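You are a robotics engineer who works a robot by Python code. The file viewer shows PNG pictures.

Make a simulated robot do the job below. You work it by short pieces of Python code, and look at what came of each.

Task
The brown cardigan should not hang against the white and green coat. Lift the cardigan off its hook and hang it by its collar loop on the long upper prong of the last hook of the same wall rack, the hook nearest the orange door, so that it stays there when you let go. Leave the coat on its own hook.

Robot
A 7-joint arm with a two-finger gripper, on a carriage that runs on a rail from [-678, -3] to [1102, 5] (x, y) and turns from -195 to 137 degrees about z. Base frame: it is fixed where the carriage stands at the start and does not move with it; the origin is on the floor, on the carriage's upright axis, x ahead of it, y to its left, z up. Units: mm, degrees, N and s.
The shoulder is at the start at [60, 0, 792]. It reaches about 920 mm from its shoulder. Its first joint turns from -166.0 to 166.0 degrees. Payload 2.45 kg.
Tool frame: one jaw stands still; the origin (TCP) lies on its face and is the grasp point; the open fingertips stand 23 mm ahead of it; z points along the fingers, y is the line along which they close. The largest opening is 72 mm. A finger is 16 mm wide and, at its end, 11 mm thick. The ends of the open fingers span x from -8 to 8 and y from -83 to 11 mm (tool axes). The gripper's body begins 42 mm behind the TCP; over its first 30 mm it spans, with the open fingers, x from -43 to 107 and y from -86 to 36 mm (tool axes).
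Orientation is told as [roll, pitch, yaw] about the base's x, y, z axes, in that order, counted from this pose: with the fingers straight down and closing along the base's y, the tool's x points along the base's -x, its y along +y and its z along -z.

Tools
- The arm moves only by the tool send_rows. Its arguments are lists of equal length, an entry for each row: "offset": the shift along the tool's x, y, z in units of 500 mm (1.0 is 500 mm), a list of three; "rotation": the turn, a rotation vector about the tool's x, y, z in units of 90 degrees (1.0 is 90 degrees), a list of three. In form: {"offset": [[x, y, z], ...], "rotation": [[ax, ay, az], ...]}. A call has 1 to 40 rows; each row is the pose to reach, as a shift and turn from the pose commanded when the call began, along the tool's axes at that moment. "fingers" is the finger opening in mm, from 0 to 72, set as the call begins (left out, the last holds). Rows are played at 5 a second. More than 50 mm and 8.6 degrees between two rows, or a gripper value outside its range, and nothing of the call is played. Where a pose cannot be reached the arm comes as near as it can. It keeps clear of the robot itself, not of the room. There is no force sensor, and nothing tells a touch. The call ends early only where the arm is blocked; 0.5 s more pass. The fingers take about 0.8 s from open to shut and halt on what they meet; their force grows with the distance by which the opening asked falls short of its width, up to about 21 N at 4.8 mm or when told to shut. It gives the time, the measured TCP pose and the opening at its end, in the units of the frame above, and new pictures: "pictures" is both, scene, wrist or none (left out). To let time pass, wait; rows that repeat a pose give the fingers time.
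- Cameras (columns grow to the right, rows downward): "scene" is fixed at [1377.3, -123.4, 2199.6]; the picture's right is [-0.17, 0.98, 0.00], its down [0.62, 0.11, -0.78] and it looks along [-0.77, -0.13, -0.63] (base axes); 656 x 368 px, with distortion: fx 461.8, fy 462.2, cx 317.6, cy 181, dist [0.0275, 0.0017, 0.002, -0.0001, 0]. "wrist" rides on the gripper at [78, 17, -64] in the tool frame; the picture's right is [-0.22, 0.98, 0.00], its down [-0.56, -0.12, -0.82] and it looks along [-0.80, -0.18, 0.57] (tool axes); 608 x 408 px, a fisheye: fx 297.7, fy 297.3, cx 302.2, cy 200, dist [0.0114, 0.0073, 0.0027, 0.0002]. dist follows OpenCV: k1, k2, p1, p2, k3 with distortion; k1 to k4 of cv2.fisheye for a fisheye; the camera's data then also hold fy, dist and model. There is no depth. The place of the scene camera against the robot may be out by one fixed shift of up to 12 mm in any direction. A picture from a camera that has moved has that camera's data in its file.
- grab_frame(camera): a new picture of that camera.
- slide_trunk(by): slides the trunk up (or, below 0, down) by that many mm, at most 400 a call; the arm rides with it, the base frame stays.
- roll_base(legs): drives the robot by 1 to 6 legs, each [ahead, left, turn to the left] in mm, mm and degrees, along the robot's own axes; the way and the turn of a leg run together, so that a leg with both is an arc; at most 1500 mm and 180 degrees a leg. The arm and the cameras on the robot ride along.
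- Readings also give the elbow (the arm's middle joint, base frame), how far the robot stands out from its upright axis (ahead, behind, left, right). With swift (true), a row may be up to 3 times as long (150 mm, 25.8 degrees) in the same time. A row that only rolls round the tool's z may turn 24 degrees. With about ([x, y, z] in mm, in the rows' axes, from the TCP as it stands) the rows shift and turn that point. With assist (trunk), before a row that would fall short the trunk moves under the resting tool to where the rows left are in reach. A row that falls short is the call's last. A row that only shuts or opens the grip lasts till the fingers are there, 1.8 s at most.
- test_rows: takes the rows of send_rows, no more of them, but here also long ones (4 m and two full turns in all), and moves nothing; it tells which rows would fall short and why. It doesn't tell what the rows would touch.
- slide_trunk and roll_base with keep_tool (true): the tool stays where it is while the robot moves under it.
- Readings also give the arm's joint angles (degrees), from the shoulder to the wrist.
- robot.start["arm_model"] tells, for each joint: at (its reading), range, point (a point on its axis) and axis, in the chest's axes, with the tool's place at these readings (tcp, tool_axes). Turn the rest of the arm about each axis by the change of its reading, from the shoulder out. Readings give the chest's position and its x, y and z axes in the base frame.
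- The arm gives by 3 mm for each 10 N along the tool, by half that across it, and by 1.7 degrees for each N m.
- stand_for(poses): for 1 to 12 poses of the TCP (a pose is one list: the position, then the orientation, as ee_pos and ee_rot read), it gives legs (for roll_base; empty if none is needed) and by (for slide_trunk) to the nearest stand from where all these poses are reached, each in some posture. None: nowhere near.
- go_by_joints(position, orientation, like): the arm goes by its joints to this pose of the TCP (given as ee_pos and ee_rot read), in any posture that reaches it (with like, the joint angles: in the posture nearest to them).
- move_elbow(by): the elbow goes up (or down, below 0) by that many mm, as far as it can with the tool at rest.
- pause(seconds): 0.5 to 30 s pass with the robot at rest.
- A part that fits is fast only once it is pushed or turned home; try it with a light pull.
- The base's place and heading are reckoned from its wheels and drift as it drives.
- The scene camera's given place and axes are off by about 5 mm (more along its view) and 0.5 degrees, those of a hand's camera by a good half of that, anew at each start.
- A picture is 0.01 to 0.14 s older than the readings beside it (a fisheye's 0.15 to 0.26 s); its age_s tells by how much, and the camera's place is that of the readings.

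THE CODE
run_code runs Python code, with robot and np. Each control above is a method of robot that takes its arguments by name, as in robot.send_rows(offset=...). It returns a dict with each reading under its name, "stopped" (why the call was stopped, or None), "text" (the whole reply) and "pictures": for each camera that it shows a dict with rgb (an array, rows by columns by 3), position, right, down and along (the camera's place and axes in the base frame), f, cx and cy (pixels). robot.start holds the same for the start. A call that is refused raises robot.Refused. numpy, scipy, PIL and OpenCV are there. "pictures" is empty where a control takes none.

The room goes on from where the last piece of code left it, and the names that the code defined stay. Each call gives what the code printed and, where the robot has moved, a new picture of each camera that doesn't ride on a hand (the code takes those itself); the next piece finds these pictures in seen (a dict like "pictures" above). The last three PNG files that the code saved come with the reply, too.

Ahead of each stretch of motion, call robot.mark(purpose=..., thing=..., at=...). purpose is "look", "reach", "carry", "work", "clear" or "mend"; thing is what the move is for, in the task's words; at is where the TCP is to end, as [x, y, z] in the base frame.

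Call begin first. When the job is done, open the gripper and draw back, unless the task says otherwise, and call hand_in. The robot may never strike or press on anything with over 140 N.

Request:
begin()

```text
The code runs in /workdir/runs/start0.
time: 0.0
ee_pos: [245.5, -218.7, 1000.8]
ee_rot: [0.0, 0.0, 0.0]
finger_gap: 72.1
joint angles: [47.4, -11.0, -1.9, 110.5, -29.6, 96.4, -78.4]
elbow: [32.9, 25.3, 1199.6]
trunk travel left (down, up): [-275.0, 315.0]
robot x, y, heading: [-1.0, -0.4, 0.1]
stands out: [1312.0, 889.0, 225.0, 304.0]
chest position: [-0.7, -0.0, 791.9]
chest axes: [[1.0, 0.0, 0.0], [0.0, 1.0, 0.0], [0.0, 0.0, 1.0]]
at 0 s; pictures: scene
```

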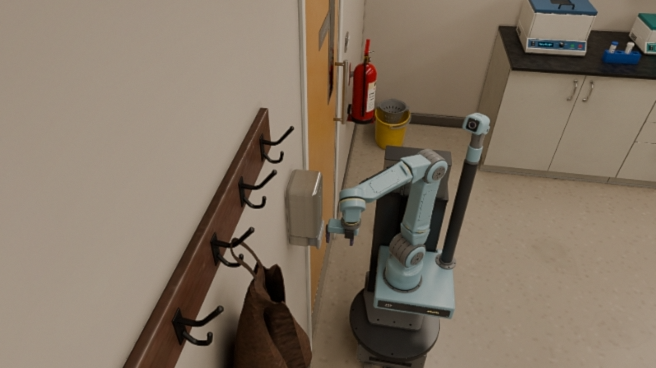

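```python
import cv2, json
from PIL import Image
s=robot.start
for k,v in s.items():
    if k!='pictures': print(k, v)
for k,v in s['pictures'].items():
    print(k,{a:b for a,b in v.items() if a!='rgb'})
r=robot.grab_frame(camera='wrist')
print(r['text'])
w=r['pictures']['wrist']
print({a:b for a,b in w.items() if a!='rgb'})
sc=s['pictures']['scene']
Image.fromarray(sc['rgb']).resize((656*2,368*2),Image.LANCZOS).save('scene0.png')
Image.fromarray(w['rgb']).resize((608*2,408*2),Image.LANCZOS).save('wrist0.png')
Image.fromarray(sc['rgb'][90:368,130:350]).resize((220*4,278*4),Image.BICUBIC).save('scene0c.png')
```

```text
stopped None
text time: 0.0
ee_pos: [245.5, -218.7, 1000.8]
ee_rot: [0.0, 0.0, 0.0]
finger_gap: 72.1
joint angles: [47.4, -11.0, -1.9, 110.5, -29.6, 96.4, -78.4]
elbow: [32.9, 25.3, 1199.6]
trunk travel left (down, up): [-275.0, 315.0]
robot x, y, heading: [-1.0, -0.4, 0.1]
stands out: [1312.0, 889.0, 225.0, 304.0]
chest position: [-0.7, -0.0, 791.9]
chest axes: [[1.0, 0.0, 0.0], [0.0, 1.0, 0.0], [0.0, 0.0, 1.0]]
time 0.0
ee_pos [245.5, -218.7, 1000.8]
ee_rot [0.0, 0.0, 0.0]
finger_gap 72.1
joint angles [47.4, -11.0, -1.9, 110.5, -29.6, 96.4, -78.4]
elbow [32.9, 25.3, 1199.6]
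trunk travel left (down, up) [-275.0, 315.0]
robot x, y, heading [-1.0, -0.4, 0.1]
stands out [1312.0, 889.0, 225.0, 304.0]
chest position [-0.7, -0.0, 791.9]
chest axes [[1.0, 0.0, 0.0], [0.0, 1.0, 0.0], [0.0, 0.0, 1.0]]
arm_model {'at': [47.38, -10.97, -1.87, 110.53, -29.58, 96.42, -78.38], 'range': [[-164.0, 164.0], [-84.0, 118.0], [-147.0, 147.0], [2.0, 147.0], [-164.0, 164.0], [-164.0, 164.0], [-172.0, 172.0]], 'point': [[60.0, 0.0, -168.4], [60.0, 0.0, 0.0], [44.3, 17.1, 119.5], [32.2, 28.4, 405.7], [103.1, -54.0, 426.3], [245.2, -218.4, 389.6], [245.2, -218.4, 319.6]], 'axis': [[0.0, 0.0, -1.0], [0.7359, 0.6771, 0.0], [-0.1289, 0.1401, 0.9817], [0.7572, 0.6532, 0.0062], [0.6449, -0.746, -0.1662], [0.8483, 0.1742, -0.5], [0.0002, 0.0, -1.0]], 'slides': [False, False, False, False, False, False, False], 'tcp': [245.2, -218.4, 208.0], 'tool_axes': [[-1.0, 0.0002, -0.0002], [0.0002, 1.0, 0.0], [0.0002, 0.0, -1.0]]}
scene {'position': array([1377.3, -123.4, 2199.6]), 'right': array([-0.1728,  0.985 ,  0.    ]), 'down': array([ 0.6186,  0.1085, -0.7782]), 'along': array([-0.7665, -0.1345, -0.628 ]), 'f': 461.8, 'cx': 317.6, 'cy': 181.0, 'fy': 462.2, 'dist': array([ 0.0275,  0.0017,  0.002 , -0.0001,  0.    ]), 'model': 'radial', 'age_s': 0.103}
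wrist {'position': array([ 165.6, -203.1, 1064.6]), 'right': array([ 2.179e-01,  9.760e-01, -2.000e-04]), 'down': array([ 0.5587, -0.1246,  0.82  ]), 'along': array([ 0.8002, -0.1787, -0.5724]), 'f': 297.7, 'cx': 302.2, 'cy': 200.0, 'fy': 297.3, 'dist': array([0.0114, 0.0073, 0.0027, 0.0002]), 'model': 'fisheye', 'age_s': 0.208}
taken
{'position': array([ 165.6, -203.1, 1064.6]), 'right': array([ 2.179e-01,  9.760e-01, -2.000e-04]), 'down': array([ 0.5587, -0.1246,  0.82  ]), 'along': array([ 0.8002, -0.1787, -0.5724]), 'f': 297.7, 'cx': 302.2, 'cy': 200.0, 'fy': 297.3, 'dist': array([0.0114, 0.0073, 0.0027, 0.0002]), 'model': 'fisheye', 'age_s': 0.208}
at 0 s; pictures: scene0.png, wrist0.png, scene0c.png
```

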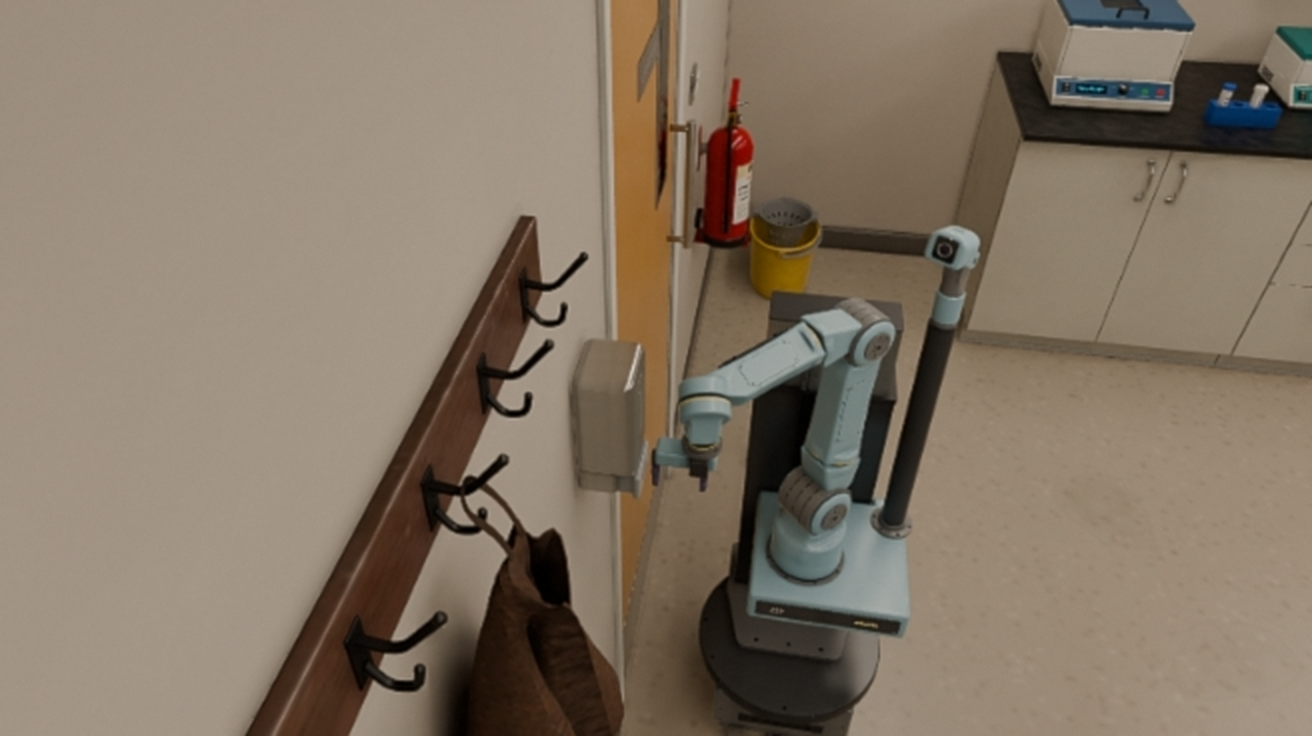

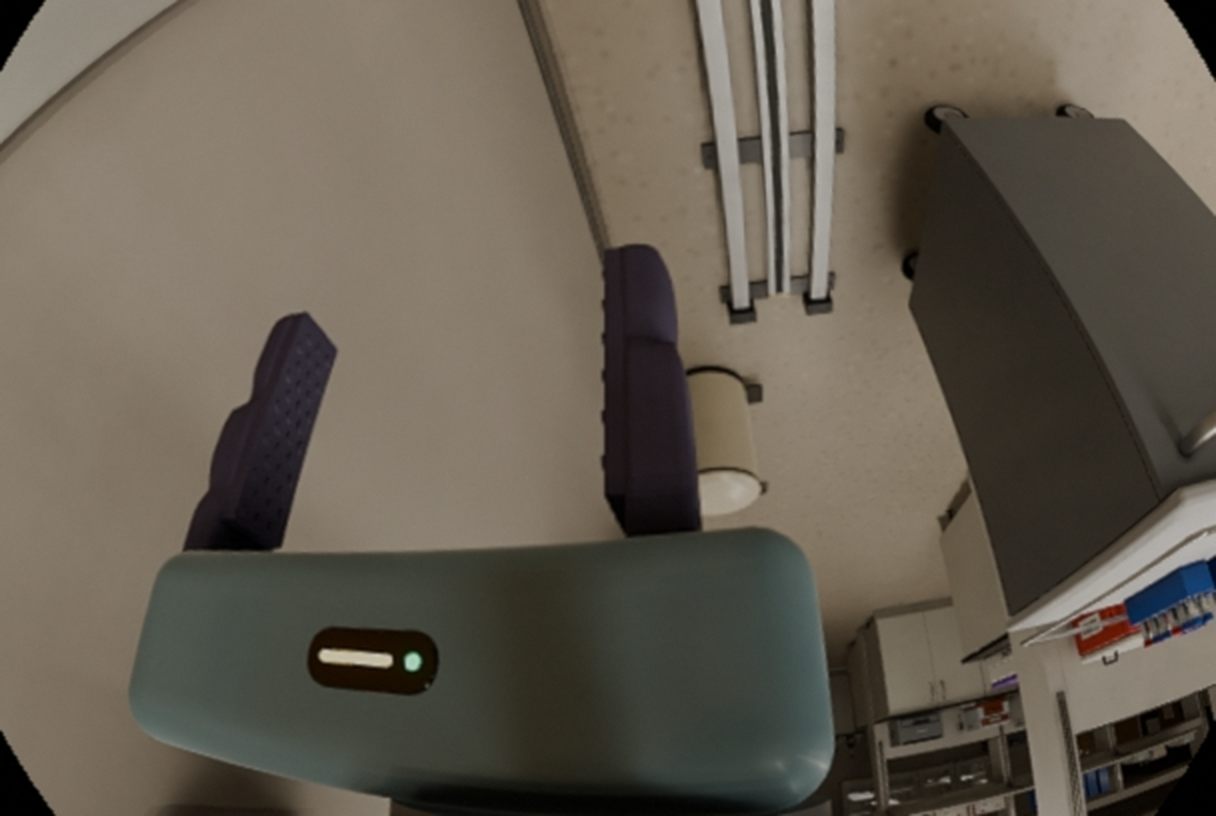

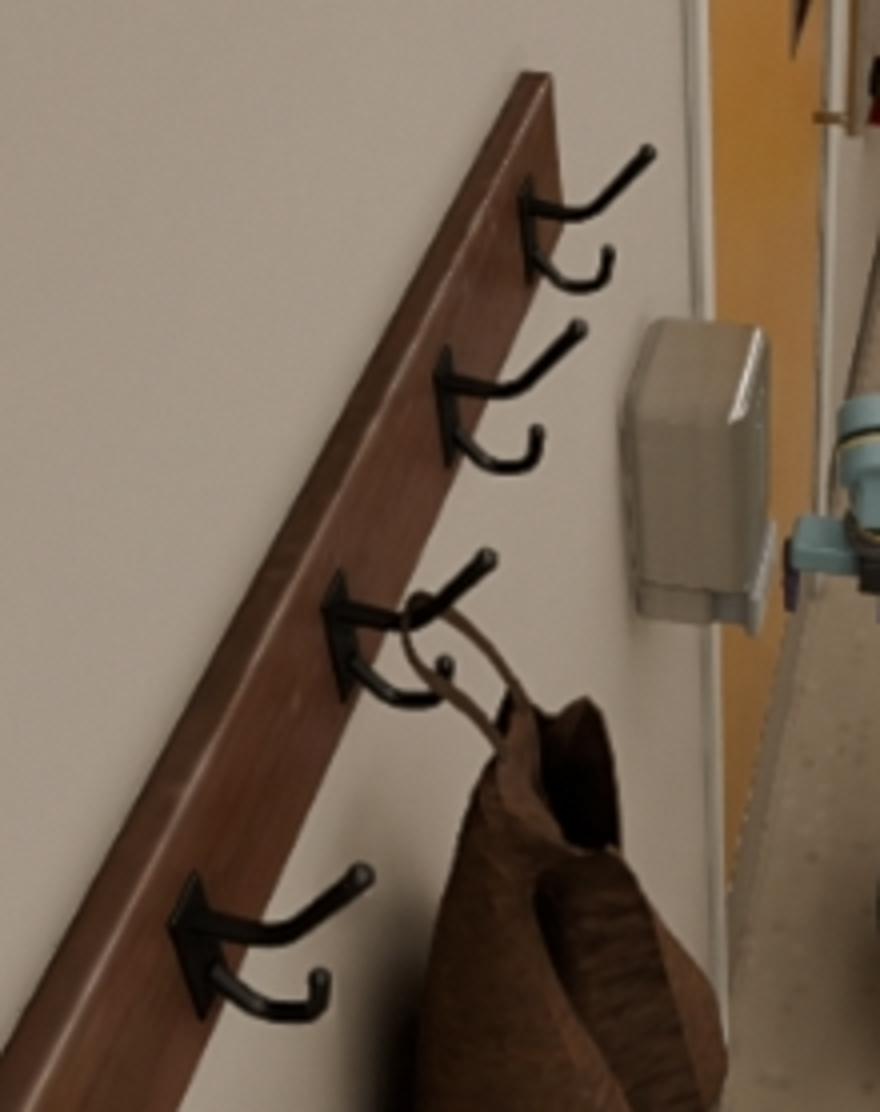

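```python
from scipy.spatial.transform import Rotation as Rot
np.set_printoptions(precision=1,suppress=True)
def K(c): return np.array([[c['f'],0,c['cx']],[0,c['fy'],c['cy']],[0,0,1.]])
def Rc(c):
    M=np.array([c['right'],c['down'],c['along']]).T
    U,_,V=np.linalg.svd(M); return U@V
def ray(c,u,v):
    p=np.array([[[u,v]]],float)
    if c['model']=='fisheye':
        x=(u-c['cx'])/c['f']; y=(v-c['cy'])/c['fy']; td=np.hypot(x,y); k=c['dist']; t=td
        for _ in range(20): t=td/(1+k[0]*t**2+k[1]*t**4+k[2]*t**6+k[3]*t**8)
        d=np.array([np.sin(t)*x/td,np.sin(t)*y/td,np.cos(t)])
    else:
        q=cv2.undistortPoints(p,K(c),np.array(c['dist']))[0,0]; d=np.array([q[0],q[1],1.])
    d=Rc(c)@d; return np.array(c['position'],float),d/np.linalg.norm(d)
def proj(c,P):
    P=np.atleast_2d(np.array(P,float)); q=(P-c['position'])@Rc(c)
    if c['model']=='fisheye':
        r=np.hypot(q[:,0],q[:,1]); t=np.arctan2(r,q[:,2]); k=c['dist']
        td=t*(1+k[0]*t**2+k[1]*t**4+k[2]*t**6+k[3]*t**8)
        return np.c_[c['cx']+c['f']*td*q[:,0]/r,c['cy']+c['fy']*td*q[:,1]/r]
    return cv2.projectPoints(q,np.zeros(3),np.zeros(3),K(c),np.array(c['dist']))[0][:,0]
def hit(c,u,v,ax,val):
    o,d=ray(c,u,v); return o+d*(val-o[ax])/d[ax]
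def tri(obs):
    A=np.zeros((3,3));b=np.zeros(3);L=[]
    for c,u,v in obs:
        o,d=ray(c,u,v);M=np.eye(3)-np.outer(d,d);A+=M;b+=M@o;L.append((o,M))
    P=np.linalg.solve(A,b); return P,[round(float(np.linalg.norm(M@(P-o))),1) for o,M in L]
def crop(c,u0,v0,u1,v1,s,name,gam=1.0,grid=None):
    a=c['rgb'][v0:v1,u0:u1].astype(float)/255
    a=(a**gam*255).astype(np.uint8)
    im=cv2.resize(a,None,fx=s,fy=s,interpolation=cv2.INTER_CUBIC)
    if grid:
        for u in range((u0//grid+1)*grid,u1,grid):
            x=int((u-u0+.5)*s); cv2.line(im,(x,0),(x,8),(255,255,0),1); cv2.putText(im,str(u),(x-12,20),0,0.4,(255,255,0),1)
        for v in range((v0//grid+1)*grid,v1,grid):
            y=int((v-v0+.5)*s); cv2.line(im,(0,y),(8,y),(255,255,0),1); cv2.putText(im,str(v),(10,y+4),0,0.4,(255,255,0),1)
    Image.fromarray(im).save(name); return im
for p in [(355,128),(349,160),(345,185),(320,300),(312,335)]:
    print('floor',p,hit(sc,*p,2,0))
for p in [(268,0),(285,60),(302,122)]:
    print('floor wrist',p,hit(w,*p,2,0))
def cp(x,y): return (130+(x+.5)/4-.5,90+(y+.5)/4-.5)
tips=[cp(648,152),cp(579,328),cp(486,558),cp(361,875)]
roots=[cp(528,207),cp(445,383),cp(338,612),cp(190,922)]
for Y in (-440,-480,-520,-560):
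    print(Y)
    for t in roots: print('  root',hit(sc,*t,1,Y))
print(proj(sc,[s['ee_pos']]))
```

```text
floor (355, 128) [-2098.9  -397.6     0. ]
floor (349, 160) [-1615.5  -392.3     0. ]
floor (345, 185) [-1295.8  -383.7     0. ]
floor (320, 300) [-240.2 -393.2    0. ]
floor (312, 335) [ -11.3 -397.5    0. ]
floor wrist (268, 0) [ 450.7 -387.8    0. ]
floor wrist (285, 60) [ 706.9 -392.9    0. ]
floor wrist (302, 122) [1039.1 -399.2    0. ]
-440
  root [ 416.5 -440.  1524.3]
  root [ 596.9 -440.  1522.3]
  root [ 776.4 -440.  1519. ]
  root [ 958.  -440.  1518.1]
-480
  root [ 295.1 -480.  1439. ]
  root [ 498.3 -480.  1436.7]
  root [ 700.5 -480.  1433. ]
  root [ 905.1 -480.  1432.1]
-520
  root [ 173.7 -520.  1353.6]
  root [ 399.7 -520.  1351.1]
  root [ 624.6 -520.  1347. ]
  root [ 852.1 -520.  1346. ]
-560
  root [  52.3 -560.  1268.3]
  root [ 301.1 -560.  1265.5]
  root [ 548.7 -560.  1261. ]
  root [ 799.1 -560.  1259.9]
[[346.4 244.1]]
at 0 s; pictures: none, as the robot has not moved
```

```python
crop(sc,195,215,305,325,9,'a.png',0.6,10)
crop(sc,245,95,345,260,6,'b.png',0.7,10)
crop(w,0,330,608,408,2,'c.png',0.5,50)
for Y in (-375,-385,-395):
    print(Y)
    for t,tp in zip(roots,tips):
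        P=hit(sc,*t,1,Y); print('  root',P,'tip',hit(sc,*tp,0,P[0]))
X=hit(sc,*roots[2],1,-385)[0]
for n,p in dict(bend=(400,620),looptop=(420,598),lowtip=(445,665),lowbot=(410,700),legA=(502,750),legB=(522,700),collarfront=(600,705),shoulder=(720,1050)).items():
    print(n,hit(sc,*cp(*p),0,X))
for n,p in dict(disp_top_back_near=(655,322),disp_bot_back=(638,615)).items():
    print(n,hit(sc,*cp(*p),1,-405))
```

```text
-375
  root [ 613.7 -375.  1662.9] tip [ 613.7 -310.  1703.5]
  root [ 757.1 -375.  1661.3] tip [ 757.1 -309.4 1701.9]
  root [ 899.8 -375.  1658.7] tip [ 899.8 -310.1 1699.9]
  root [1044.1 -375.  1658.1] tip [1044.1 -309.  1699.5]
-385
  root [ 583.4 -385.  1641.6] tip [ 583.4 -317.4 1683.8]
  root [ 732.5 -385.  1639.9] tip [ 732.5 -316.8 1682.1]
  root [ 880.8 -385.  1637.2] tip [ 880.8 -317.5 1680. ]
  root [1030.9 -385.  1636.5] tip [1030.9 -316.4 1679.6]
-395
  root [ 553.  -395.  1620.3] tip [ 553.  -324.9 1664. ]
  root [ 707.8 -395.  1618.5] tip [ 707.8 -324.2 1662.3]
  root [ 861.8 -395.  1615.7] tip [ 861.8 -324.9 1660.2]
  root [1017.6 -395.  1615. ] tip [1017.6 -323.8 1659.7]
bend [ 880.8 -358.2 1637.2]
looptop [ 880.8 -347.9 1652. ]
lowtip [ 880.8 -341.5 1613. ]
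lowbot [ 880.8 -359.9 1587.3]
legA [ 880.8 -321.1 1562.3]
legB [ 880.8 -309.3 1597.3]
collarfront [ 880.8 -275.3 1600.9]
shoulder [ 880.8 -226.7 1352.4]
disp_top_back_near [ 225.3 -405.  1289.8]
disp_bot_back [ 328.3 -405.  1056.4]
at 0 s; pictures: a.png, b.png, c.png
```

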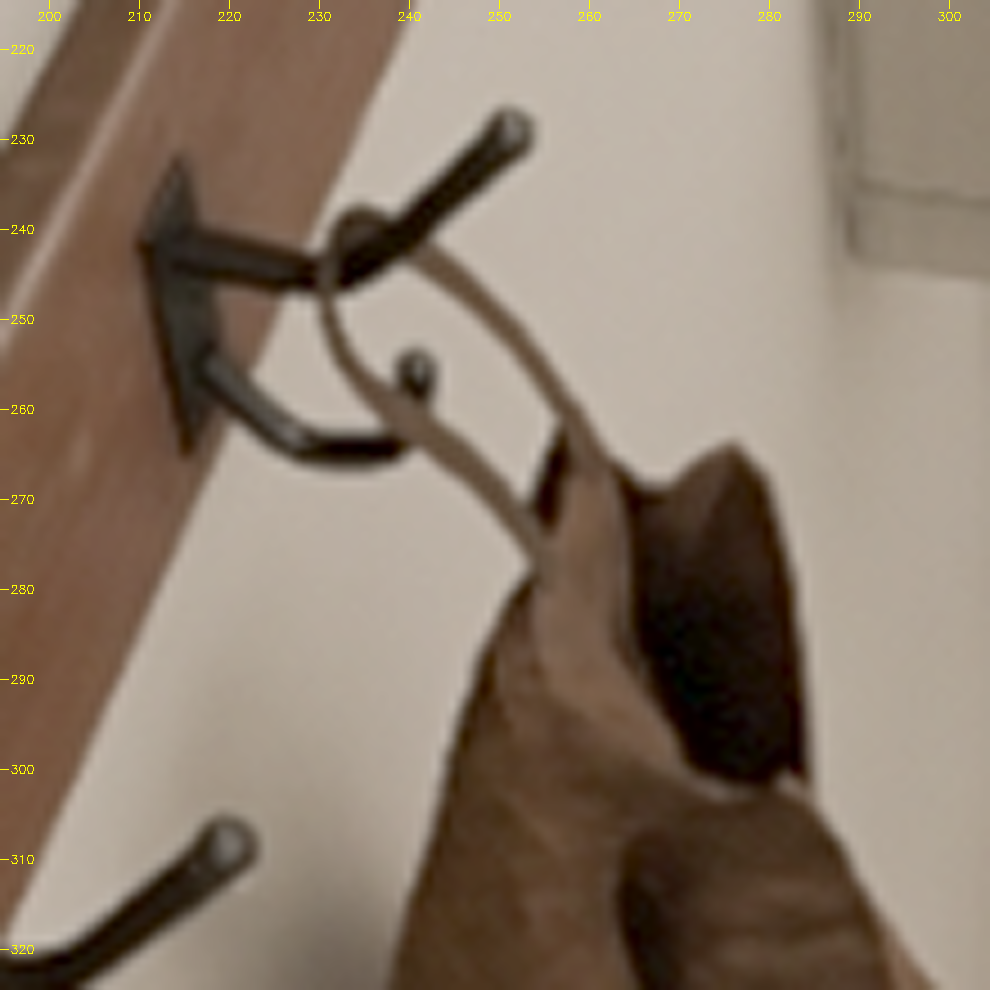

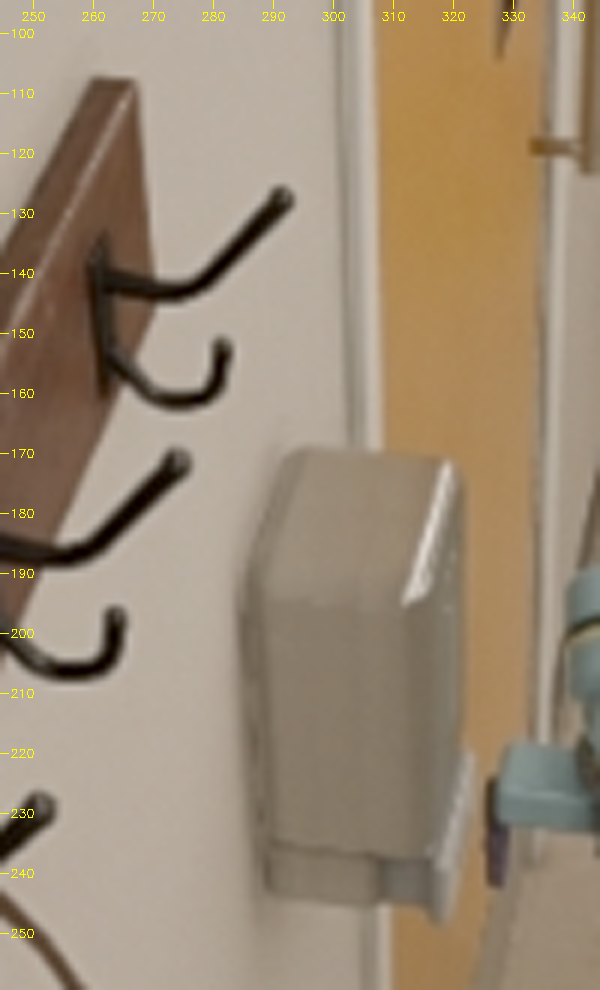

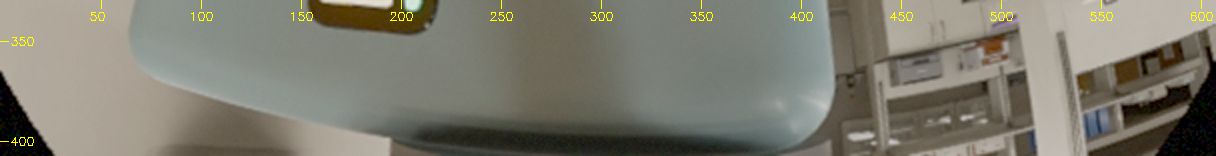

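```python
R0=np.diag([-1.,1,-1])
def rpy2R(r): return Rot.from_euler('xyz',r,degrees=True).as_matrix()@R0
def R2rpy(R): return Rot.from_matrix(R@R0.T).as_euler('xyz',degrees=True)
def toolR(yaw,pitch=0,roll=0):
    # z toward (+x,-y) by yaw, pitch>0 = pointing down, roll>0 = camera side leans to the wall
    a=np.radians(yaw); z=np.array([np.cos(a),-np.sin(a),0]); x=np.array([0,0,1.]); y=np.cross(z,x)
    R=np.array([x,y,z]).T
    return R@Rot.from_euler('y',-pitch,degrees=True).as_matrix()@Rot.from_euler('z',roll,degrees=True).as_matrix()
am=s['arm_model']
def fk(q,chest=np.array([0,0,792.])):
    R=np.eye(3);t=np.zeros(3);pts=[]
    for i in range(7):
        p=np.array(am['point'][i]);a=np.array(am['axis'][i]);a=a/np.linalg.norm(a)
        pts.append(R@p+t+chest)
        Ri=Rot.from_rotvec(a*np.radians(q[i]-am['at'][i])).as_matrix()
        t=t+R@(p-Ri@p);R=R@Ri
    return R@np.array(am['tcp'])+t+chest,R@np.array(am['tool_axes']).T,np.array(pts)
from scipy.optimize import least_squares
rng=np.array(am['range'])
def ik(P,R,q0,chest,wq=0.02):
    def f(q):
        p,r,_=fk(q,chest); return np.r_[p-P,Rot.from_matrix(r@R.T).as_rotvec()*300,wq*(q-q0)]
    o=least_squares(f,np.clip(q0,rng[:,0]+1,rng[:,1]-1),bounds=(rng[:,0],rng[:,1])); return o.x,np.linalg.norm(o.fun[:6])
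def rows(P0,Ra,poses):
    off=[(Ra.T@(np.array(p)-P0)/500).tolist() for p,R in poses]
    rot=[(Rot.from_matrix(Ra.T@R).as_rotvec(degrees=True)/90).tolist() for p,R in poses]
    return dict(offset=off,rotation=rot)
def ease(n,e=0.25):
    t=np.linspace(0,1,400); v=np.minimum(1,np.minimum(t,1-t)/e+0.25); c=np.cumsum(v); c=(c-c[0])/(c[-1]-c[0])
    return np.interp(np.arange(1,n+1)/n,t,c)
def line(Pa,Ra,Pb,Rb,n,e=0.25):
    rv=Rot.from_matrix(Ra.T@Rb).as_rotvec()
    return [(np.array(Pa)+(np.array(Pb)-np.array(Pa))*u,Ra@Rot.from_rotvec(rv*u).as_matrix()) for u in ease(n,e)]
P0=np.array(s['ee_pos']);Ra=rpy2R(s['ee_rot']);q0=np.array(s['joint angles'])
Rl=toolR(35,0,0); print(Rl,R2rpy(Rl),Rot.from_matrix(Ra.T@Rl).as_rotvec(degrees=True))
Pl=np.array([470,-190,1395.])
path=line(P0,Ra,Pl,Rl,26)
q=q0
for p,R in path[::3]+[path[-1]]:
    q,e=ik(p,R,q,np.array([0,0,792.])); print(p,q,round(e,1),fk(q)[2][3])
print(robot.test_rows(**rows(P0,Ra,path))['text'])
```

```text
solution.py:74: UserWarning: Gimbal lock detected. Setting third angle to zero since it is not possible to uniquely determine all angles.
[[ 0.  -0.6  0.8]
 [ 0.  -0.8 -0.6]
 [ 1.   0.   0. ]] [-145.   90.    0.] [ 107.3   33.8 -107.3]
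[ 248.8 -218.3 1006.7] [ 46.9 -11.1  -1.1 109.5 -31.1  96.8 -78.7] 0.0 [  31.9   29.1 1197.6]
[ 268.1 -215.8 1040.5] [ 44.5 -11.6   3.5 104.6 -39.2  98.  -80.9] 0.0 [  30.    32.9 1197.2]
[ 297.7 -212.  1092.5] [ 41.8 -11.7  10.1  97.9 -51.2  98.3 -86.3] 0.0 [  30.8   35.2 1197.1]
[ 327.9 -208.2 1145.4] [ 39.6 -11.3  15.5  92.2 -61.8  95.6 -93.4] 0.0 [  33.2   35.5 1197.2]
[ 358.  -204.3 1198.3] [  37.5  -10.9   18.7   87.8  -69.2   88.6 -101.3] 0.0 [  35.    34.7 1197.4]
[ 388.1 -200.5 1251.3] [  35.1  -10.4   19.1   83.9  -72.4   77.1 -109.8] 0.0 [  36.3   32.  1197.7]
[ 418.3 -196.6 1304.2] [  32.1   -9.4   16.6   79.3  -70.1   62.2 -120.9] 0.0 [  40.2   25.4 1198.4]
[ 447.8 -192.8 1356. ] [  28.2   -7.    11.4   72.2  -59.    47.1 -139.2] 0.0 [  52.6   12.6 1199.4]
[ 466.8 -190.4 1389.3] [  25.4   -4.1    6.9   64.9  -43.4   39.9 -159.8] 0.0 [  69.7    0.5 1199.5]
[ 470. -190. 1395.] [  24.9   -3.5    6.    63.4  -39.8   39.2 -164.3] 0.0 [  73.7   -2.  1199.4]
every row is in reach
at 0 s; pictures: scene
```

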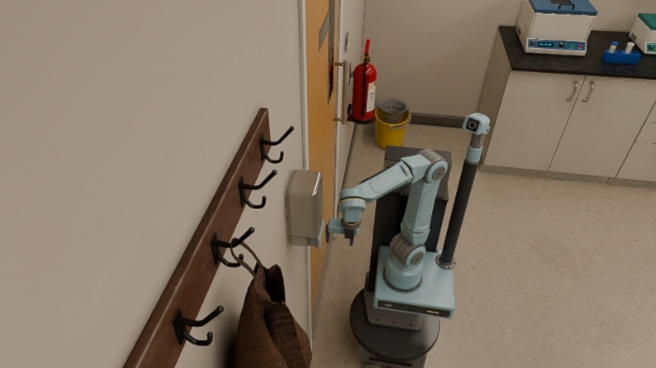

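```python
import warnings; warnings.filterwarnings('ignore')
def margin(q): return np.minimum(q-rng[:,0],rng[:,1]-q)
rs=np.random.RandomState(0)
def sols(P,R,chest,n=25):
    out=[]
    for i in range(n):
        qi=np.array([rs.uniform(-30,90),rs.uniform(-30,60),rs.uniform(-90,90),rs.uniform(30,110),rs.uniform(-150,150),rs.uniform(-90,90),rs.uniform(-150,150)])
        q,e=ik(P,R,qi,chest,0.005)
        if e<1: out.append(q)
    out.sort(key=lambda q:-margin(q)[[0,1,2,4,5,6]].min()); return out
for bx in (230,330):
  ch=np.array([bx,0,1092.])
  for nm,P in (('grasp',[881,-320,1585]),('place',[583,-280,1660])):
    for roll in (0,20):
        R=toolR(30,0,roll)
        q,e=ik(np.array(P,float),R,np.array([25,-3.5,6,63,-40,39,-150.]),ch)
        print(bx,nm,roll,'near',q,round(e,1),'elbow',fk(q,ch)[2][3])
        for q in sols(np.array(P,float),R,ch,12)[:2]: print('      ',q,'elbow',fk(q,ch)[2][3])
```

```text
230 grasp 0 near [  37.1   23.4   17.5   49.7  -34.4   22.  -165. ] 0.0 elbow [ 452.3 -108.1 1449.9]
       [ 60.   39.9  89.5  49.7  94.4 -48.7  55.3] elbow [ 453.7 -206.5 1403. ]
       [   2.3   28.6  -54.2   49.7 -113.6  -28.6  -24.8] elbow [ 502.6  -39.7 1437.5]
230 grasp 20 near [  34.9   23.2   13.4   49.7  -29.3   21.4 -147.9] 0.0 elbow [ 454.1 -103.7 1450.4]
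       [ 59.8  38.   84.7  49.7  97.7 -46.   74.9] elbow [ 450.1 -199.4 1409.5]
       [ 53.6  28.8  54.8  49.7 120.4 -31.8  67.6] elbow [ 442.5 -154.2 1437.2]
230 place 0 near [ -26.2  -23.7  -41.1   79.1  -45.2   34.1 -172. ] 0.0 elbow [ 178.5  -83.  1475.2]
       [ 74.4 -12.9  13.2  79.1  47.6  43.7 119.4] elbow [ 283.8   54.7 1495.9]
       [  66.5  -12.6    8.1   79.1 -114.2  -41.5  -36.6] elbow [ 274.5   49.3 1496.3]
230 place 20 near [ -10.6  -19.   -37.2   79.1  -19.    29.8 -168.7] 0.0 elbow [ 192.5  -41.8 1485.6]
       [  70.8  -12.7   10.9   79.1 -111.8  -42.7  -17.3] elbow [ 279.5   52.3 1496.1]
       [  62.   -12.5    5.1   79.1 -116.8  -40.3  -15.6] elbow [ 269.3   46.1 1496.5]
330 grasp 0 near [  67.4    9.7   41.2   71.8  -21.1   12.7 -172. ] 0.0 elbow [ 450.5  -79.8 1487.1]
       [-21.2  26.  -91.8  71.8 -76.9 -41.8 -49.3] elbow [ 568.5   28.  1457.4]
       [  -9.4   12.1  -57.1   71.8 -110.3  -21.6  -46.9] elbow [ 499.4  -14.4 1484.4]
330 grasp 20 near [  58.     8.7   28.9   71.8   -6.5   12.2 -163.8] 0.0 elbow [ 455.7  -70.1 1488.2]
       [  90.1   26.5   92.7   71.9  -92.6   33.9 -116.3] elbow [ 428.  -179.7 1455.9]
       [ -96.3  -14.4 -113.5   71.9  132.7  -17.4   61.7] elbow [ 437.6 -111.3 1481.3]
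330 place 0 near [ -27.8  -37.9  -31.2   83.1  -62.8   48.  -172. ] 0.0 elbow [ 201.7 -121.8 1432.4]
       [ 86.6 -17.7   3.9  83.1  55.5  65.9 102.1] elbow [ 387.4   87.  1490.3]
       [ 96.  -18.    9.   83.1 -83.3 -70.1 -41.7] elbow [ 405.3   88.5 1489.6]
330 place 20 near [  -9.8  -31.4  -32.8   83.   -29.6   37.8 -169.4] 0.0 elbow [ 212.   -51.8 1455. ]
       [ 74.5 -17.6  -2.6  83.1 -95.5 -60.8 -21.8] elbow [ 365.2   83.  1490.3]
       [ 71.9 -17.7  -4.   83.1 -97.  -59.7 -21.6] elbow [ 360.4   81.9 1490.2]
at 0 s; pictures: none, as the robot has not moved
```

```python
box=np.array([[x,y,z] for x in(-43,107) for y in(-86,36) for z in(-42,-72)]+[[x,y,23] for x in(-8,8) for y in(-83,11)])
ch0=np.array([0,0,792.])
for P,yaw in (([360,-200,1380],35),([380,-180,1380],35),([400,-190,1385],40)):
  R=toolR(yaw,0,0)
  for seed in ([40,-12,-10,80,-110,-35,-35],[10,-12,-40,80,-110,-30,-45],[25,-12,-10,80,-130,-30,-20]):
    qe,e=ik(np.array(P,float),R,np.array(seed,float),ch0)
    print(P,qe,round(e,1),'elbow',fk(qe)[2][3])
    for u in (0,.1,.2,.35,.5,.65,.8,1):
        p,r,pts=fk(q0+(qe-q0)*u); c=p+box@r.T; i=c[:,1].argmin(); print('    ',u,p,'miny',c[i],'wrist',pts[5])
for p in [(375,305),(380,248),(453,315)]: print('plat',hit(sc,*p,2,622))
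```

```text
[360, -200, 1380] [  69.1  -19.6   17.9   78.9 -137.1  -37.6  -13.1] 0.0 elbow [  34.7   99.1 1186.6]
     0 [ 245.  -218.7 1000.3] miny [ 287.9 -304.6 1042.5] wrist [ 244.8 -218.4 1181.9]
     0.1 [ 235.2 -279.6 1035.4] miny [ 230.1 -365.5 1044.7] wrist [ 242.2 -213.1 1204.2]
     0.2 [ 233.1 -328.5 1092.1] miny [ 234.  -405.6 1131.3] wrist [ 239.1 -206.2 1226.3]
     0.35 [ 245.7 -364.2 1199.8] miny [ 259.6 -411.9 1270.6] wrist [ 233.9 -192.8 1258.7]
     0.5 [ 275.1 -350.8 1303.7] miny [ 269.9 -376.4 1298.5] wrist [ 228.3 -175.8 1289.9]
     0.65 [ 313.5 -302.9 1374.3] miny [ 314.1 -329.3 1378.5] wrist [ 222.7 -155.5 1319.4]
     0.8 [ 347.5 -247.2 1399.5] miny [ 354.5 -271.3 1408.6] wrist [ 217.4 -131.9 1347. ]
     1 [ 360. -200. 1380.] miny [ 372.5 -222.2 1372. ] wrist [ 211.2  -95.9 1380. ]
[360, -200, 1380] [  56.6  -18.5   12.2   78.9 -150.7  -34.9   -5. ] 0.0 elbow [  15.5   82.2 1188.8]
     0 [ 245.  -218.7 1000.3] miny [ 287.9 -304.6 1042.5] wrist [ 244.8 -218.4 1181.9]
     0.1 [ 235.4 -280.2 1035.6] miny [ 230.3 -365.9 1045.8] wrist [ 244.6 -212.  1203.7]
     0.2 [ 235.3 -329.2 1093.7] miny [ 236.7 -405.5 1134.3] wrist [ 243.6 -204.3 1225.3]
     0.35 [ 253.4 -363.2 1203.6] miny [ 268.3 -408.5 1275.7] wrist [ 240.8 -190.1 1257.1]
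     0.5 [ 288.1 -345.9 1307.4] miny [ 283.6 -371.9 1303.1] wrist [ 236.4 -172.9 1288.1]
     0.65 [ 328.  -294.9 1375.2] miny [ 329.9 -321.1 1380. ] wrist [ 230.5 -152.9 1317.8]
     0.8 [ 358.6 -239.6 1397.3] miny [ 366.7 -263.3 1406.4] wrist [ 223.1 -130.1 1345.8]
     1 [ 360. -200. 1380.] miny [ 372.5 -222.2 1372. ] wrist [ 211.2  -95.9 1380. ]
[360, -200, 1380] [  53.3  -18.3   10.6   78.9 -154.4  -34.4   -2.6] 0.0 elbow [  11.    77.5 1189.2]
     0 [ 245.  -218.7 1000.3] miny [ 287.9 -304.6 1042.5] wrist [ 244.8 -218.4 1181.9]
     0.1 [ 235.4 -280.4 1035.7] miny [ 230.2 -366.1 1046.2] wrist [ 245.2 -211.7 1203.6]
     0.2 [ 235.8 -329.5 1094.3] miny [ 237.3 -405.6 1135.4] wrist [ 244.7 -203.7 1225.1]
     0.35 [ 255.4 -362.8 1205. ] miny [ 270.4 -407.5 1277.5] wrist [ 242.4 -189.3 1256.9]
     0.5 [ 291.5 -344.3 1308.9] miny [ 287.2 -370.4 1304.8] wrist [ 238.2 -172.  1287.8]
     0.65 [ 331.8 -292.2 1375.8] miny [ 334.  -318.4 1380.7] wrist [ 232.2 -152.  1317.4]
     0.8 [ 361.4 -237.1 1396.8] miny [ 369.9 -260.7 1405.9] wrist [ 224.4 -129.5 1345.5]
     1 [ 360. -200. 1380.] miny [ 372.5 -222.2 1372. ] wrist [ 211.2  -95.9 1380. ]
[380, -180, 1380] [  75.4  -20.5   25.    78.2 -137.8  -37.4   -9.9] 0.0 elbow [  48.1  110.4 1184.2]
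     0 [ 245.  -218.7 1000.3] miny [ 287.9 -304.6 1042.5] wrist [ 244.8 -218.4 1181.9]
     0.1 [ 235.7 -279.  1036.5] miny [ 230.2 -364.8 1046.2] wrist [ 242.7 -211.7 1205.1]
     0.2 [ 234.3 -326.6 1094.9] miny [ 234.5 -403.4 1134.8] wrist [ 240.4 -203.1 1227.9]
     0.35 [ 248.7 -359.2 1205. ] miny [ 261.5 -406.  1276.7] wrist [ 236.9 -186.9 1261.1]
     0.5 [ 281.  -341.3 1310.2] miny [ 276.  -367.1 1305.3] wrist [ 233.7 -166.8 1292.7]
     0.65 [ 323.2 -288.7 1380.2] miny [ 324.1 -315.  1384.7] wrist [ 231.4 -143.1 1322.2]
     0.8 [ 361.6 -229.3 1403. ] miny [ 368.9 -253.3 1412.2] wrist [ 230.2 -116.1 1349. ]
     1 [ 380. -180. 1380.] miny [ 392.5 -202.2 1372. ] wrist [ 231.2  -75.9 1380. ]
[380, -180, 1380] [  63.9  -18.9   20.3   78.2 -151.6  -34.7   -1.6] 0.0 elbow [  29.    93.4 1187.6]
     0 [ 245.  -218.7 1000.3] miny [ 287.9 -304.6 1042.5] wrist [ 244.8 -218.4 1181.9]
     0.1 [ 236.  -279.7 1036.5] miny [ 230.5 -365.4 1047.1] wrist [ 245.5 -210.8 1204.3]
     0.2 [ 237.  -327.7 1096. ] miny [ 237.7 -403.6 1137.3] wrist [ 245.6 -201.6 1226.4]
     0.35 [ 257.4 -358.7 1207.9] miny [ 271.3 -403.1 1280.9] wrist [ 244.8 -184.9 1258.9]
     0.5 [ 295.4 -337.2 1312.7] miny [ 291.1 -363.2 1308.7] wrist [ 243.  -164.8 1290.1]
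     0.65 [ 339.2 -281.4 1379.6] miny [ 341.4 -307.6 1384.7] wrist [ 240.2 -141.5 1319.7]
     0.8 [ 373.6 -222.4 1399.5] miny [ 382.1 -246.  1408.6] wrist [ 236.7 -115.1 1347.2]
     1 [ 380. -180. 1380.] miny [ 392.5 -202.2 1372. ] wrist [ 231.2  -75.9 1380. ]
[380, -180, 1380] [  59.2  -18.4   18.2   78.2 -157.1  -34.1    2. ] 0.0 elbow [  22.5   86.4 1188.6]
     0 [ 245.  -218.7 1000.3] miny [ 287.9 -304.6 1042.5] wrist [ 244.8 -218.4 1181.9]
     0.1 [ 236.1 -280.1 1036.6] miny [ 230.6 -365.7 1047.6] wrist [ 246.5 -210.5 1204. ]
     0.2 [ 238.  -328.2 1096.7] miny [ 238.9 -403.8 1138.8] wrist [ 247.4 -201.  1225.9]
     0.35 [ 260.8 -358.5 1209.7] miny [ 275.  -401.7 1283.3] wrist [ 247.6 -184.  1258.2]
     0.5 [ 301.  -335.  1314.5] miny [ 297.1 -361.2 1310.8] wrist [ 246.2 -163.8 1289.3]
     0.65 [ 345.4 -277.7 1379.9] miny [ 348.2 -303.8 1385.2] wrist [ 243.3 -140.5 1318.9]
     0.8 [ 378.3 -218.9 1398.2] miny [ 387.3 -242.4 1407.4] wrist [ 239.  -114.5 1346.6]
     1 [ 380. -180. 1380.] miny [ 392.5 -202.2 1372. ] wrist [ 231.2  -75.9 1380. ]
[400, -190, 1385] [  90.9  -20.5   36.5   74.2 -139.9  -38.    -3.9] 0.0 elbow [  84.7  112.9 1182.9]
     0 [ 245.  -218.7 1000.3] miny [ 287.9 -304.6 1042.5] wrist [ 244.8 -218.4 1181.9]
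     0.1 [ 234.8 -281.  1039.5] miny [ 227.9 -366.6 1050.2] wrist [ 242.5 -211.9 1207.3]
     0.2 [ 232.1 -329.5 1101.8] miny [ 229.7 -405.3 1143.4] wrist [ 240.4 -203.2 1232.1]
     0.35 [ 245.4 -360.6 1218. ] miny [ 254.8 -405.1 1291.6] wrist [ 238.3 -186.1 1267.7]
     0.5 [ 279.7 -339.6 1326.5] miny [ 274.  -365.4 1322.4] wrist [ 238.3 -164.7 1300.9]
     0.65 [ 327.5 -285.8 1395.3] miny [ 327.6 -312.  1400.6] wrist [ 241.  -139.7 1330.8]
     0.8 [ 373.4 -229.6 1413.6] miny [ 379.7 -253.7 1423.2] wrist [ 247.  -112.2 1356.8]
     1 [ 400. -190. 1385.] miny [ 410.5 -213.2 1377. ] wrist [ 260.9  -73.3 1385. ]
[400, -190, 1385] [  79.4  -17.9   32.8   74.2 -155.4  -35.4    5.3] 0.0 elbow [  63.1   96.2 1188.1]
     0 [ 245.  -218.7 1000.3] miny [ 287.9 -304.6 1042.5] wrist [ 244.8 -218.4 1181.9]
     0.1 [ 235.6 -282.  1039.1] miny [ 228.8 -367.5 1050.8] wrist [ 246.2 -211.2 1206. ]
     0.2 [ 236.1 -331.1 1102.4] miny [ 234.6 -406.  1145.6] wrist [ 247.3 -202.1 1229.7]
     0.35 [ 257.2 -361.  1220. ] miny [ 268.4 -403.  1294.9] wrist [ 248.8 -185.1 1264.1]
     0.5 [ 298.6 -336.6 1327.3] miny [ 293.9 -362.7 1324.2] wrist [ 250.5 -164.2 1296.6]
     0.65 [ 348.2 -279.8 1392.1] miny [ 349.9 -305.8 1397.9] wrist [ 252.6 -140.  1326.6]
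     0.8 [ 388.8 -224.  1407.4] miny [ 396.5 -247.7 1416.8] wrist [ 255.4 -112.9 1353.8]
     1 [ 400. -190. 1385.] miny [ 410.5 -213.2 1377. ] wrist [ 260.8  -73.3 1385. ]
[400, -190, 1385] [  72.4  -16.6   29.9   74.2 -164.   -34.7   10.9] 0.0 elbow [  52.8   86.1 1190.4]
     0 [ 245.  -218.7 1000.3] miny [ 287.9 -304.6 1042.5] wrist [ 244.8 -218.4 1181.9]
     0.1 [ 235.9 -282.8 1039.1] miny [ 229.1 -368.2 1051.4] wrist [ 248.  -210.8 1205.4]
     0.2 [ 238.2 -332.3 1103.3] miny [ 237.1 -406.6 1147.6] wrist [ 250.6 -201.5 1228.5]
     0.35 [ 263.7 -361.1 1222.2] miny [ 275.6 -401.2 1297.9] wrist [ 253.9 -184.3 1262.3]
     0.5 [ 309.1 -333.9 1328.9] miny [ 305.  -360.2 1326.3] wrist [ 256.4 -163.5 1294.6]
     0.65 [ 359.7 -274.8 1391. ] miny [ 362.3 -300.7 1397.1] wrist [ 258.2 -139.5 1324.7]
     0.8 [ 397.2 -219.4 1404. ] miny [ 405.8 -242.9 1413.3] wrist [ 259.6 -112.7 1352.4]
     1 [ 400. -190. 1385.] miny [ 410.5 -213.2 1377. ] wrist [ 260.9  -73.3 1385. ]
plat [202.3 -92.2 622. ]
plat [-114.6  -93.4  622. ]
plat [194.6 217.1 622. ]
at 0 s; pictures: none, as the robot has not moved
```

```python
for P,yaw in (([320,-200,1380],35),([290,-200,1380],35)):
  R=toolR(yaw,0,0)
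  for seed in ([70,-15,0,80,60,50,105],[60,-15,-10,80,50,50,115]):
    qe,e=ik(np.array(P,float),R,np.array(seed,float),ch0)
    print(P,qe,round(e,1),'elbow',fk(qe)[2][3])
    for u in (0,.05,.1,.2,.35,.5,.65,.8,1):
        p,r,pts=fk(q0+(qe-q0)*u); c=p+box@r.T; i=c[:,1].argmin(); print('    ',u,p,'miny',c[i],'wrist',pts[5])
for bx in (450,500,550):
  ch=np.array([bx,0,1092.])
  for nm,P in (('pre',[770,-220,1670]),('grasp',[881,-320,1585]),('place',[583,-280,1660])):
    for roll in (0,20):
        R=toolR(30,0,roll)
        q,e=ik(np.array(P,float),R,np.array([70,-15,0,80,60,50,105.]),ch)
        print(bx,nm,roll,q,round(e,1),'elbow',fk(q,ch)[2][3])
```

```text
[320, -200, 1380] [ 86.5 -24.5  17.3  81.3  44.   50.6 126.9] 0.0 elbow [  63.2  135.4 1176.5]
     0 [ 245.  -218.7 1000.3] miny [ 287.9 -304.6 1042.5] wrist [ 244.8 -218.4 1181.9]
     0.05 [ 253.  -222.2 1012.6] miny [ 275.8 -313.6 1058.8] wrist [ 239.  -217.5 1193.6]
     0.1 [ 260.8 -225.6 1026. ] miny [ 262.4 -319.  1073.8] wrist [ 233.2 -216.  1205.2]
     0.2 [ 275.4 -232.2 1056. ] miny [ 235.3 -319.4 1098.4] wrist [ 221.6 -211.1 1228.1]
     0.35 [ 293.8 -239.9 1108.3] miny [ 206.6 -296.4 1122.5] wrist [ 205.2 -199.4 1261.5]
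     0.5 [ 307.2 -243.  1167.6] miny [ 289.8 -274.8 1227.6] wrist [ 190.8 -182.4 1293.1]
     0.65 [ 315.4 -239.6 1231.4] miny [ 266.  -271.7 1269.2] wrist [ 179.7 -160.6 1322.6]
     0.8 [ 319.2 -228.2 1296.5] miny [ 253.3 -251.8 1299.7] wrist [ 172.7 -134.9 1349.3]
     1 [ 320. -200. 1380.] miny [ 332.5 -222.2 1372. ] wrist [ 171.2  -95.8 1380. ]
[320, -200, 1380] [ 75.7 -23.3  13.8  81.3  36.2  45.4 133.5] 0.0 elbow [  37.8  124.5 1179.5]
     0 [ 245.  -218.7 1000.3] miny [ 287.9 -304.6 1042.5] wrist [ 244.8 -218.4 1181.9]
     0.05 [ 253.7 -222.7 1012.3] miny [ 277.  -313.7 1059. ] wrist [ 240.5 -216.9 1193.3]
     0.1 [ 262.2 -226.5 1025.3] miny [ 264.7 -319.3 1074.3] wrist [ 236.  -214.8 1204.6]
     0.2 [ 278.2 -233.6 1054.5] miny [ 239.5 -320.2 1099.5] wrist [ 227.  -209.2 1227. ]
     0.35 [ 298.6 -241.5 1105.6] miny [ 212.2 -298.3 1123.9] wrist [ 213.5 -197.  1259.8]
     0.5 [ 313.5 -244.5 1164.2] miny [ 298.1 -274.4 1225.6] wrist [ 200.7 -180.4 1291.2]
     0.65 [ 322.4 -240.8 1227.8] miny [ 274.  -271.9 1267.9] wrist [ 189.2 -159.5 1320.7]
     0.8 [ 325.  -229.1 1293.8] miny [ 336.3 -252.6 1288.2] wrist [ 179.7 -134.6 1347.9]
     1 [ 320. -200. 1380.] miny [ 332.5 -222.2 1372. ] wrist [ 171.2  -95.8 1380. ]
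[290, -200, 1380] [ 83.5 -25.6  11.3  82.6  44.2  54.  123.4] 0.0 elbow [  51.5  141.2 1174.3]
     0 [ 245.  -218.7 1000.3] miny [ 287.9 -304.6 1042.5] wrist [ 244.8 -218.4 1181.9]
     0.05 [ 252.  -222.  1012.5] miny [ 274.6 -313.6 1058.4] wrist [ 237.9 -218.  1193.5]
     0.1 [ 258.7 -225.3 1025.7] miny [ 260.1 -319.  1072.9] wrist [ 230.9 -216.8 1205. ]
     0.2 [ 271.  -231.8 1055.4] miny [ 230.7 -319.4 1096.7] wrist [ 216.9 -212.7 1227.7]
     0.35 [ 285.6 -239.7 1107.1] miny [ 198.4 -296.5 1120.2] wrist [ 196.4 -201.8 1260.8]
     0.5 [ 294.8 -243.3 1166.1] miny [ 277.3 -276.2 1225.4] wrist [ 177.7 -185.3 1292.3]
     0.65 [ 298.3 -240.3 1229.8] miny [ 248.8 -273.3 1266.9] wrist [ 161.8 -163.6 1321.7]
     0.8 [ 296.9 -229.2 1295.2] miny [ 231.1 -253.1 1298. ] wrist [ 149.7 -137.1 1348.7]
     1 [ 290. -200. 1380.] miny [ 302.5 -222.2 1372. ] wrist [ 141.2  -95.8 1380. ]
[290, -200, 1380] [ 73.  -24.8   8.   82.6  37.1  48.6 129.7] 0.0 elbow [  25.4  131.4 1176.3]
     0 [ 245.  -218.7 1000.3] miny [ 287.9 -304.6 1042.5] wrist [ 244.8 -218.4 1181.9]
     0.05 [ 252.7 -222.4 1012.3] miny [ 275.8 -313.6 1058.7] wrist [ 239.3 -217.2 1193.3]
     0.1 [ 260.1 -226.  1025.2] miny [ 262.5 -319.1 1073.6] wrist [ 233.6 -215.4 1204.6]
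     0.2 [ 273.7 -232.8 1054.4] miny [ 234.9 -319.8 1098.2] wrist [ 222.  -210.3 1227. ]
     0.35 [ 290.3 -240.6 1105.3] miny [ 204.  -297.8 1122.1] wrist [ 204.3 -198.8 1259.7]
     0.5 [ 301.  -243.9 1163.7] miny [ 285.3 -274.9 1224.5] wrist [ 187.1 -182.5 1291. ]
     0.65 [ 305.1 -240.6 1227.2] miny [ 256.7 -272.6 1266.5] wrist [ 170.9 -161.5 1320.5]
     0.8 [ 302.5 -229.3 1293.2] miny [ 236.7 -253.  1297.6] wrist [ 156.5 -136.1 1347.8]
     1 [ 290. -200. 1380.] miny [ 302.5 -222.2 1372. ] wrist [ 141.2  -95.8 1380. ]
450 pre 0 [ 77.9 -21.2  11.9  82.7  47.2  50.5 120. ] 0.0 elbow [ 494.4  111.4 1483.8]
450 pre 20 [ 82.3 -21.6  13.8  82.7  49.5  52.6 138. ] 0.0 elbow [ 503.7  115.1 1483. ]
450 grasp 0 [ 62.4  -5.8  13.4  87.2  62.2  23.9 108.5] 0.0 elbow [ 516.     7.7 1499.5]
450 grasp 20 [ 64.4  -5.8  15.   87.2  62.6  24.2 128.2] 0.0 elbow [ 517.     8.5 1499.5]
450 place 0 [ 66.7 -19.1 -25.5  81.7  47.   79.7  95. ] 0.0 elbow [ 455.1   85.8 1486.7]
450 place 20 [ 71.2 -18.5 -23.5  81.7  48.2  82.1 113.5] 0.0 elbow [ 464.8   85.5 1488. ]
500 pre 0 [ 75.  -23.4   2.8  84.4  47.5  57.6 114.3] 0.0 elbow [ 529.2  122.4 1479.6]
500 pre 20 [ 79.2 -23.5   4.4  84.4  49.5  59.8 132.4] 0.0 elbow [ 539.2  125.3 1479.3]
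500 grasp 0 [ 65.5 -10.2   8.6  91.4  66.6  32.6 100.3] 0.0 elbow [ 550.9   33.7 1498.1]
500 grasp 20 [ 67.7 -10.2  10.2  91.4  67.1  33.2 119.9] 0.0 elbow [ 553.    35.1 1498.1]
500 place 0 [ 61.2 -19.  -36.7  79.2  43.8  87.7  91.2] 0.0 elbow [ 490.4   79.2 1485.8]
500 place 20 [ 67.4 -17.6 -34.3  79.2  45.6  91.2 108.8] 0.0 elbow [ 504.5   77.1 1488.4]
550 pre 0 [ 72.3 -24.9  -5.9  85.1  46.3  64.8 109.4] 0.0 elbow [ 564.7  128.9 1476.1]
550 pre 20 [ 76.6 -24.8  -4.4  85.1  48.1  67.3 127.6] 0.0 elbow [ 575.7  131.  1476.5]
550 grasp 0 [ 67.5 -13.6   2.7  94.4  67.   41.6  95.1] 0.0 elbow [ 589.4   54.5 1495.5]
550 grasp 20 [ 69.8 -13.6   4.4  94.4  67.4  42.4 114.6] 0.0 elbow [ 592.6   56.  1495.4]
550 place 0 [ 46.1 -21.7 -50.5  75.4  37.   89.7  92. ] 0.0 elbow [ 500.4   71.4 1478.1]
550 place 20 [ 55.8 -17.8 -49.1  75.4  41.2  97.2 106.4] 0.0 elbow [ 529.6   66.7 1486. ]
at 0 s; pictures: none, as the robot has not moved
```

```python
Pl=np.array([300,-195,1385.]);Rl=toolR(35,0,0)
qe,e=ik(Pl,Rl,np.array([65,-15,-5,80,55,50,110.]),ch0)
dense=[]
pS,rS,_=fk(q0)
for u in np.linspace(0,1,200):
    ur=u**1.25
    p,_,_=fk(q0+(qe-q0)*u); _,r,_=fk(q0+(qe-q0)*ur)
    p=p+(P0-pS)*(1-u)+np.array([0,65*np.sin(np.pi*u**0.6),0])
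    dense.append((p,r))
def resample(dense,dp=40,dr=7.6,e=0.15):
    c=[0]
    for (p,r),(p2,r2) in zip(dense[:-1],dense[1:]):
        c.append(c[-1]+max(np.linalg.norm(p2-p)/dp,np.degrees(Rot.from_matrix(r.T@r2).magnitude())/dr)+1e-9)
    c=np.array(c); n=int(np.ceil(c[-1]))
    while (np.diff(np.r_[0,ease(n,e)]).max()*c[-1]>1.03): n+=1
    out=[]
    for t in ease(n,e)*c[-1]:
        i=min(np.searchsorted(c,t,'right')-1,len(c)-2); f=(t-c[i])/(c[i+1]-c[i])
        (p,r),(p2,r2)=dense[i],dense[i+1]
        out.append((p+(p2-p)*f,r@Rot.from_rotvec(Rot.from_matrix(r.T@r2).as_rotvec()*f).as_matrix()))
    return out
path=resample(dense,40,8.1,0.1); print(len(path))
mins=[(p+box@r.T)[:,1].min() for p,r in path]; print(np.array(mins))
t=robot.test_rows(**rows(P0,Ra,path)); print(t['text'])
if 'every row is in reach' in t['text'] and min(mins)>-305 and len(path)<=40:
    robot.mark(purpose='reach',thing='brown cardigan',at=[780,-195,1685])
    r=robot.send_rows(**rows(P0,Ra,path),pictures='both'); print(r['text'])
    w1=r['pictures']['wrist']; crop(w1,0,0,608,408,2,'w1.png',0.8,50)
```

```text
30
[-289.1 -276.2 -270.2 -267.1 -264.7 -262.1 -258.9 -254.9 -250.2 -244.5
 -238.1 -230.9 -223.1 -217.6 -222.  -225.6 -228.3 -230.1 -231.  -231.2
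 -230.5 -229.  -226.8 -225.  -224.5 -223.5 -222.  -220.1 -218.3 -217.2]
would fall short: row 25, 26, 27, 28, 29, 30 (row 25: joint 6 at its end (1 is at the shoulder); short by 9.0 mm and 249.0 degrees; another posture of the arm reaches the last pose; with assist the robot looks for a place from which the rows are in reach)
at 0 s; pictures: scene
```

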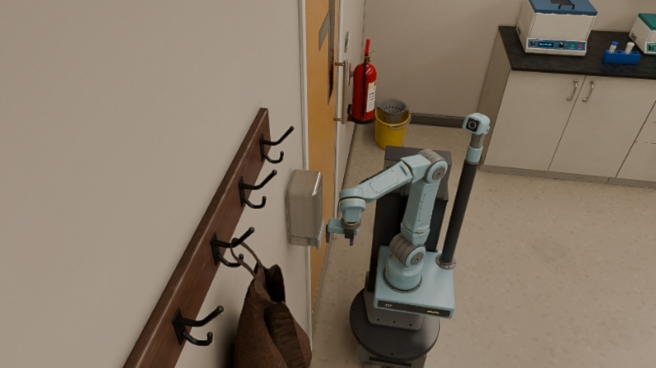

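```python
def rows(P0,Ra,poses):
    off=[(Ra.T@(np.array(p)-P0)/500).tolist() for p,R in poses]
    rot=[];prev=np.zeros(3)
    for p,R in poses:
        v=Rot.from_matrix(Ra.T@R).as_rotvec(degrees=True); n=np.linalg.norm(v)
        if n>90:
            v2=v*(1-360/n)
            if np.linalg.norm(v2-prev)<np.linalg.norm(v-prev): v=v2
        rot.append((v/90).tolist());prev=v
    return dict(offset=off,rotation=rot)
rw=rows(P0,Ra,path); print(np.linalg.norm(np.diff(np.array(rw['rotation'])*90,axis=0),axis=1)); print(np.array(rw['rotation'][-1])*90)
t=robot.test_rows(**rw); print(t['text'])
if 'every row is in reach' in t['text']:
    robot.mark(purpose='reach',thing='brown cardigan',at=[780,-195,1685])
    r=robot.send_rows(**rw,pictures='both'); print(r['text'])
    w1=r['pictures']['wrist']; crop(w1,0,0,608,408,2,'w1.png',0.8,50)
```

```text
[ 6.2  8.1  8.1  8.1  8.1  8.1  8.1  8.2  8.2  8.2  8.2  8.2  8.2  8.3
  8.3  8.4  8.5  8.6  8.8  9.   9.2  9.5  9.9 10.3 10.8 11.3 11.7  9.2
  5.2]
[-141.2  -44.5  141.2]
every row is in reach
time: 6.5
ee_pos: [300.4, -195.5, 1384.5]
ee_rot: [170.9, 89.8, -43.8]
finger_gap: 72.1
joint angles: [103.2, -27.7, 18.0, 81.3, 54.1, 65.1, 115.9]
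elbow: [107.3, 149.0, 1165.2]
joints allow a turn about the tool's z of: [70.0, -360.0]
trunk travel left (down, up): [-275.0, 315.0]
robot x, y, heading: [-1.0, -0.4, 0.1]
stands out: [1312.0, 889.0, 225.0, 218.0]
chest position: [-0.7, -0.0, 791.9]
chest axes: [[1.0, 0.0, 0.0001], [0.0, 1.0, 0.0], [-0.0001, 0.0, 1.0]]
at 6 s; pictures: scene, w1.png
```

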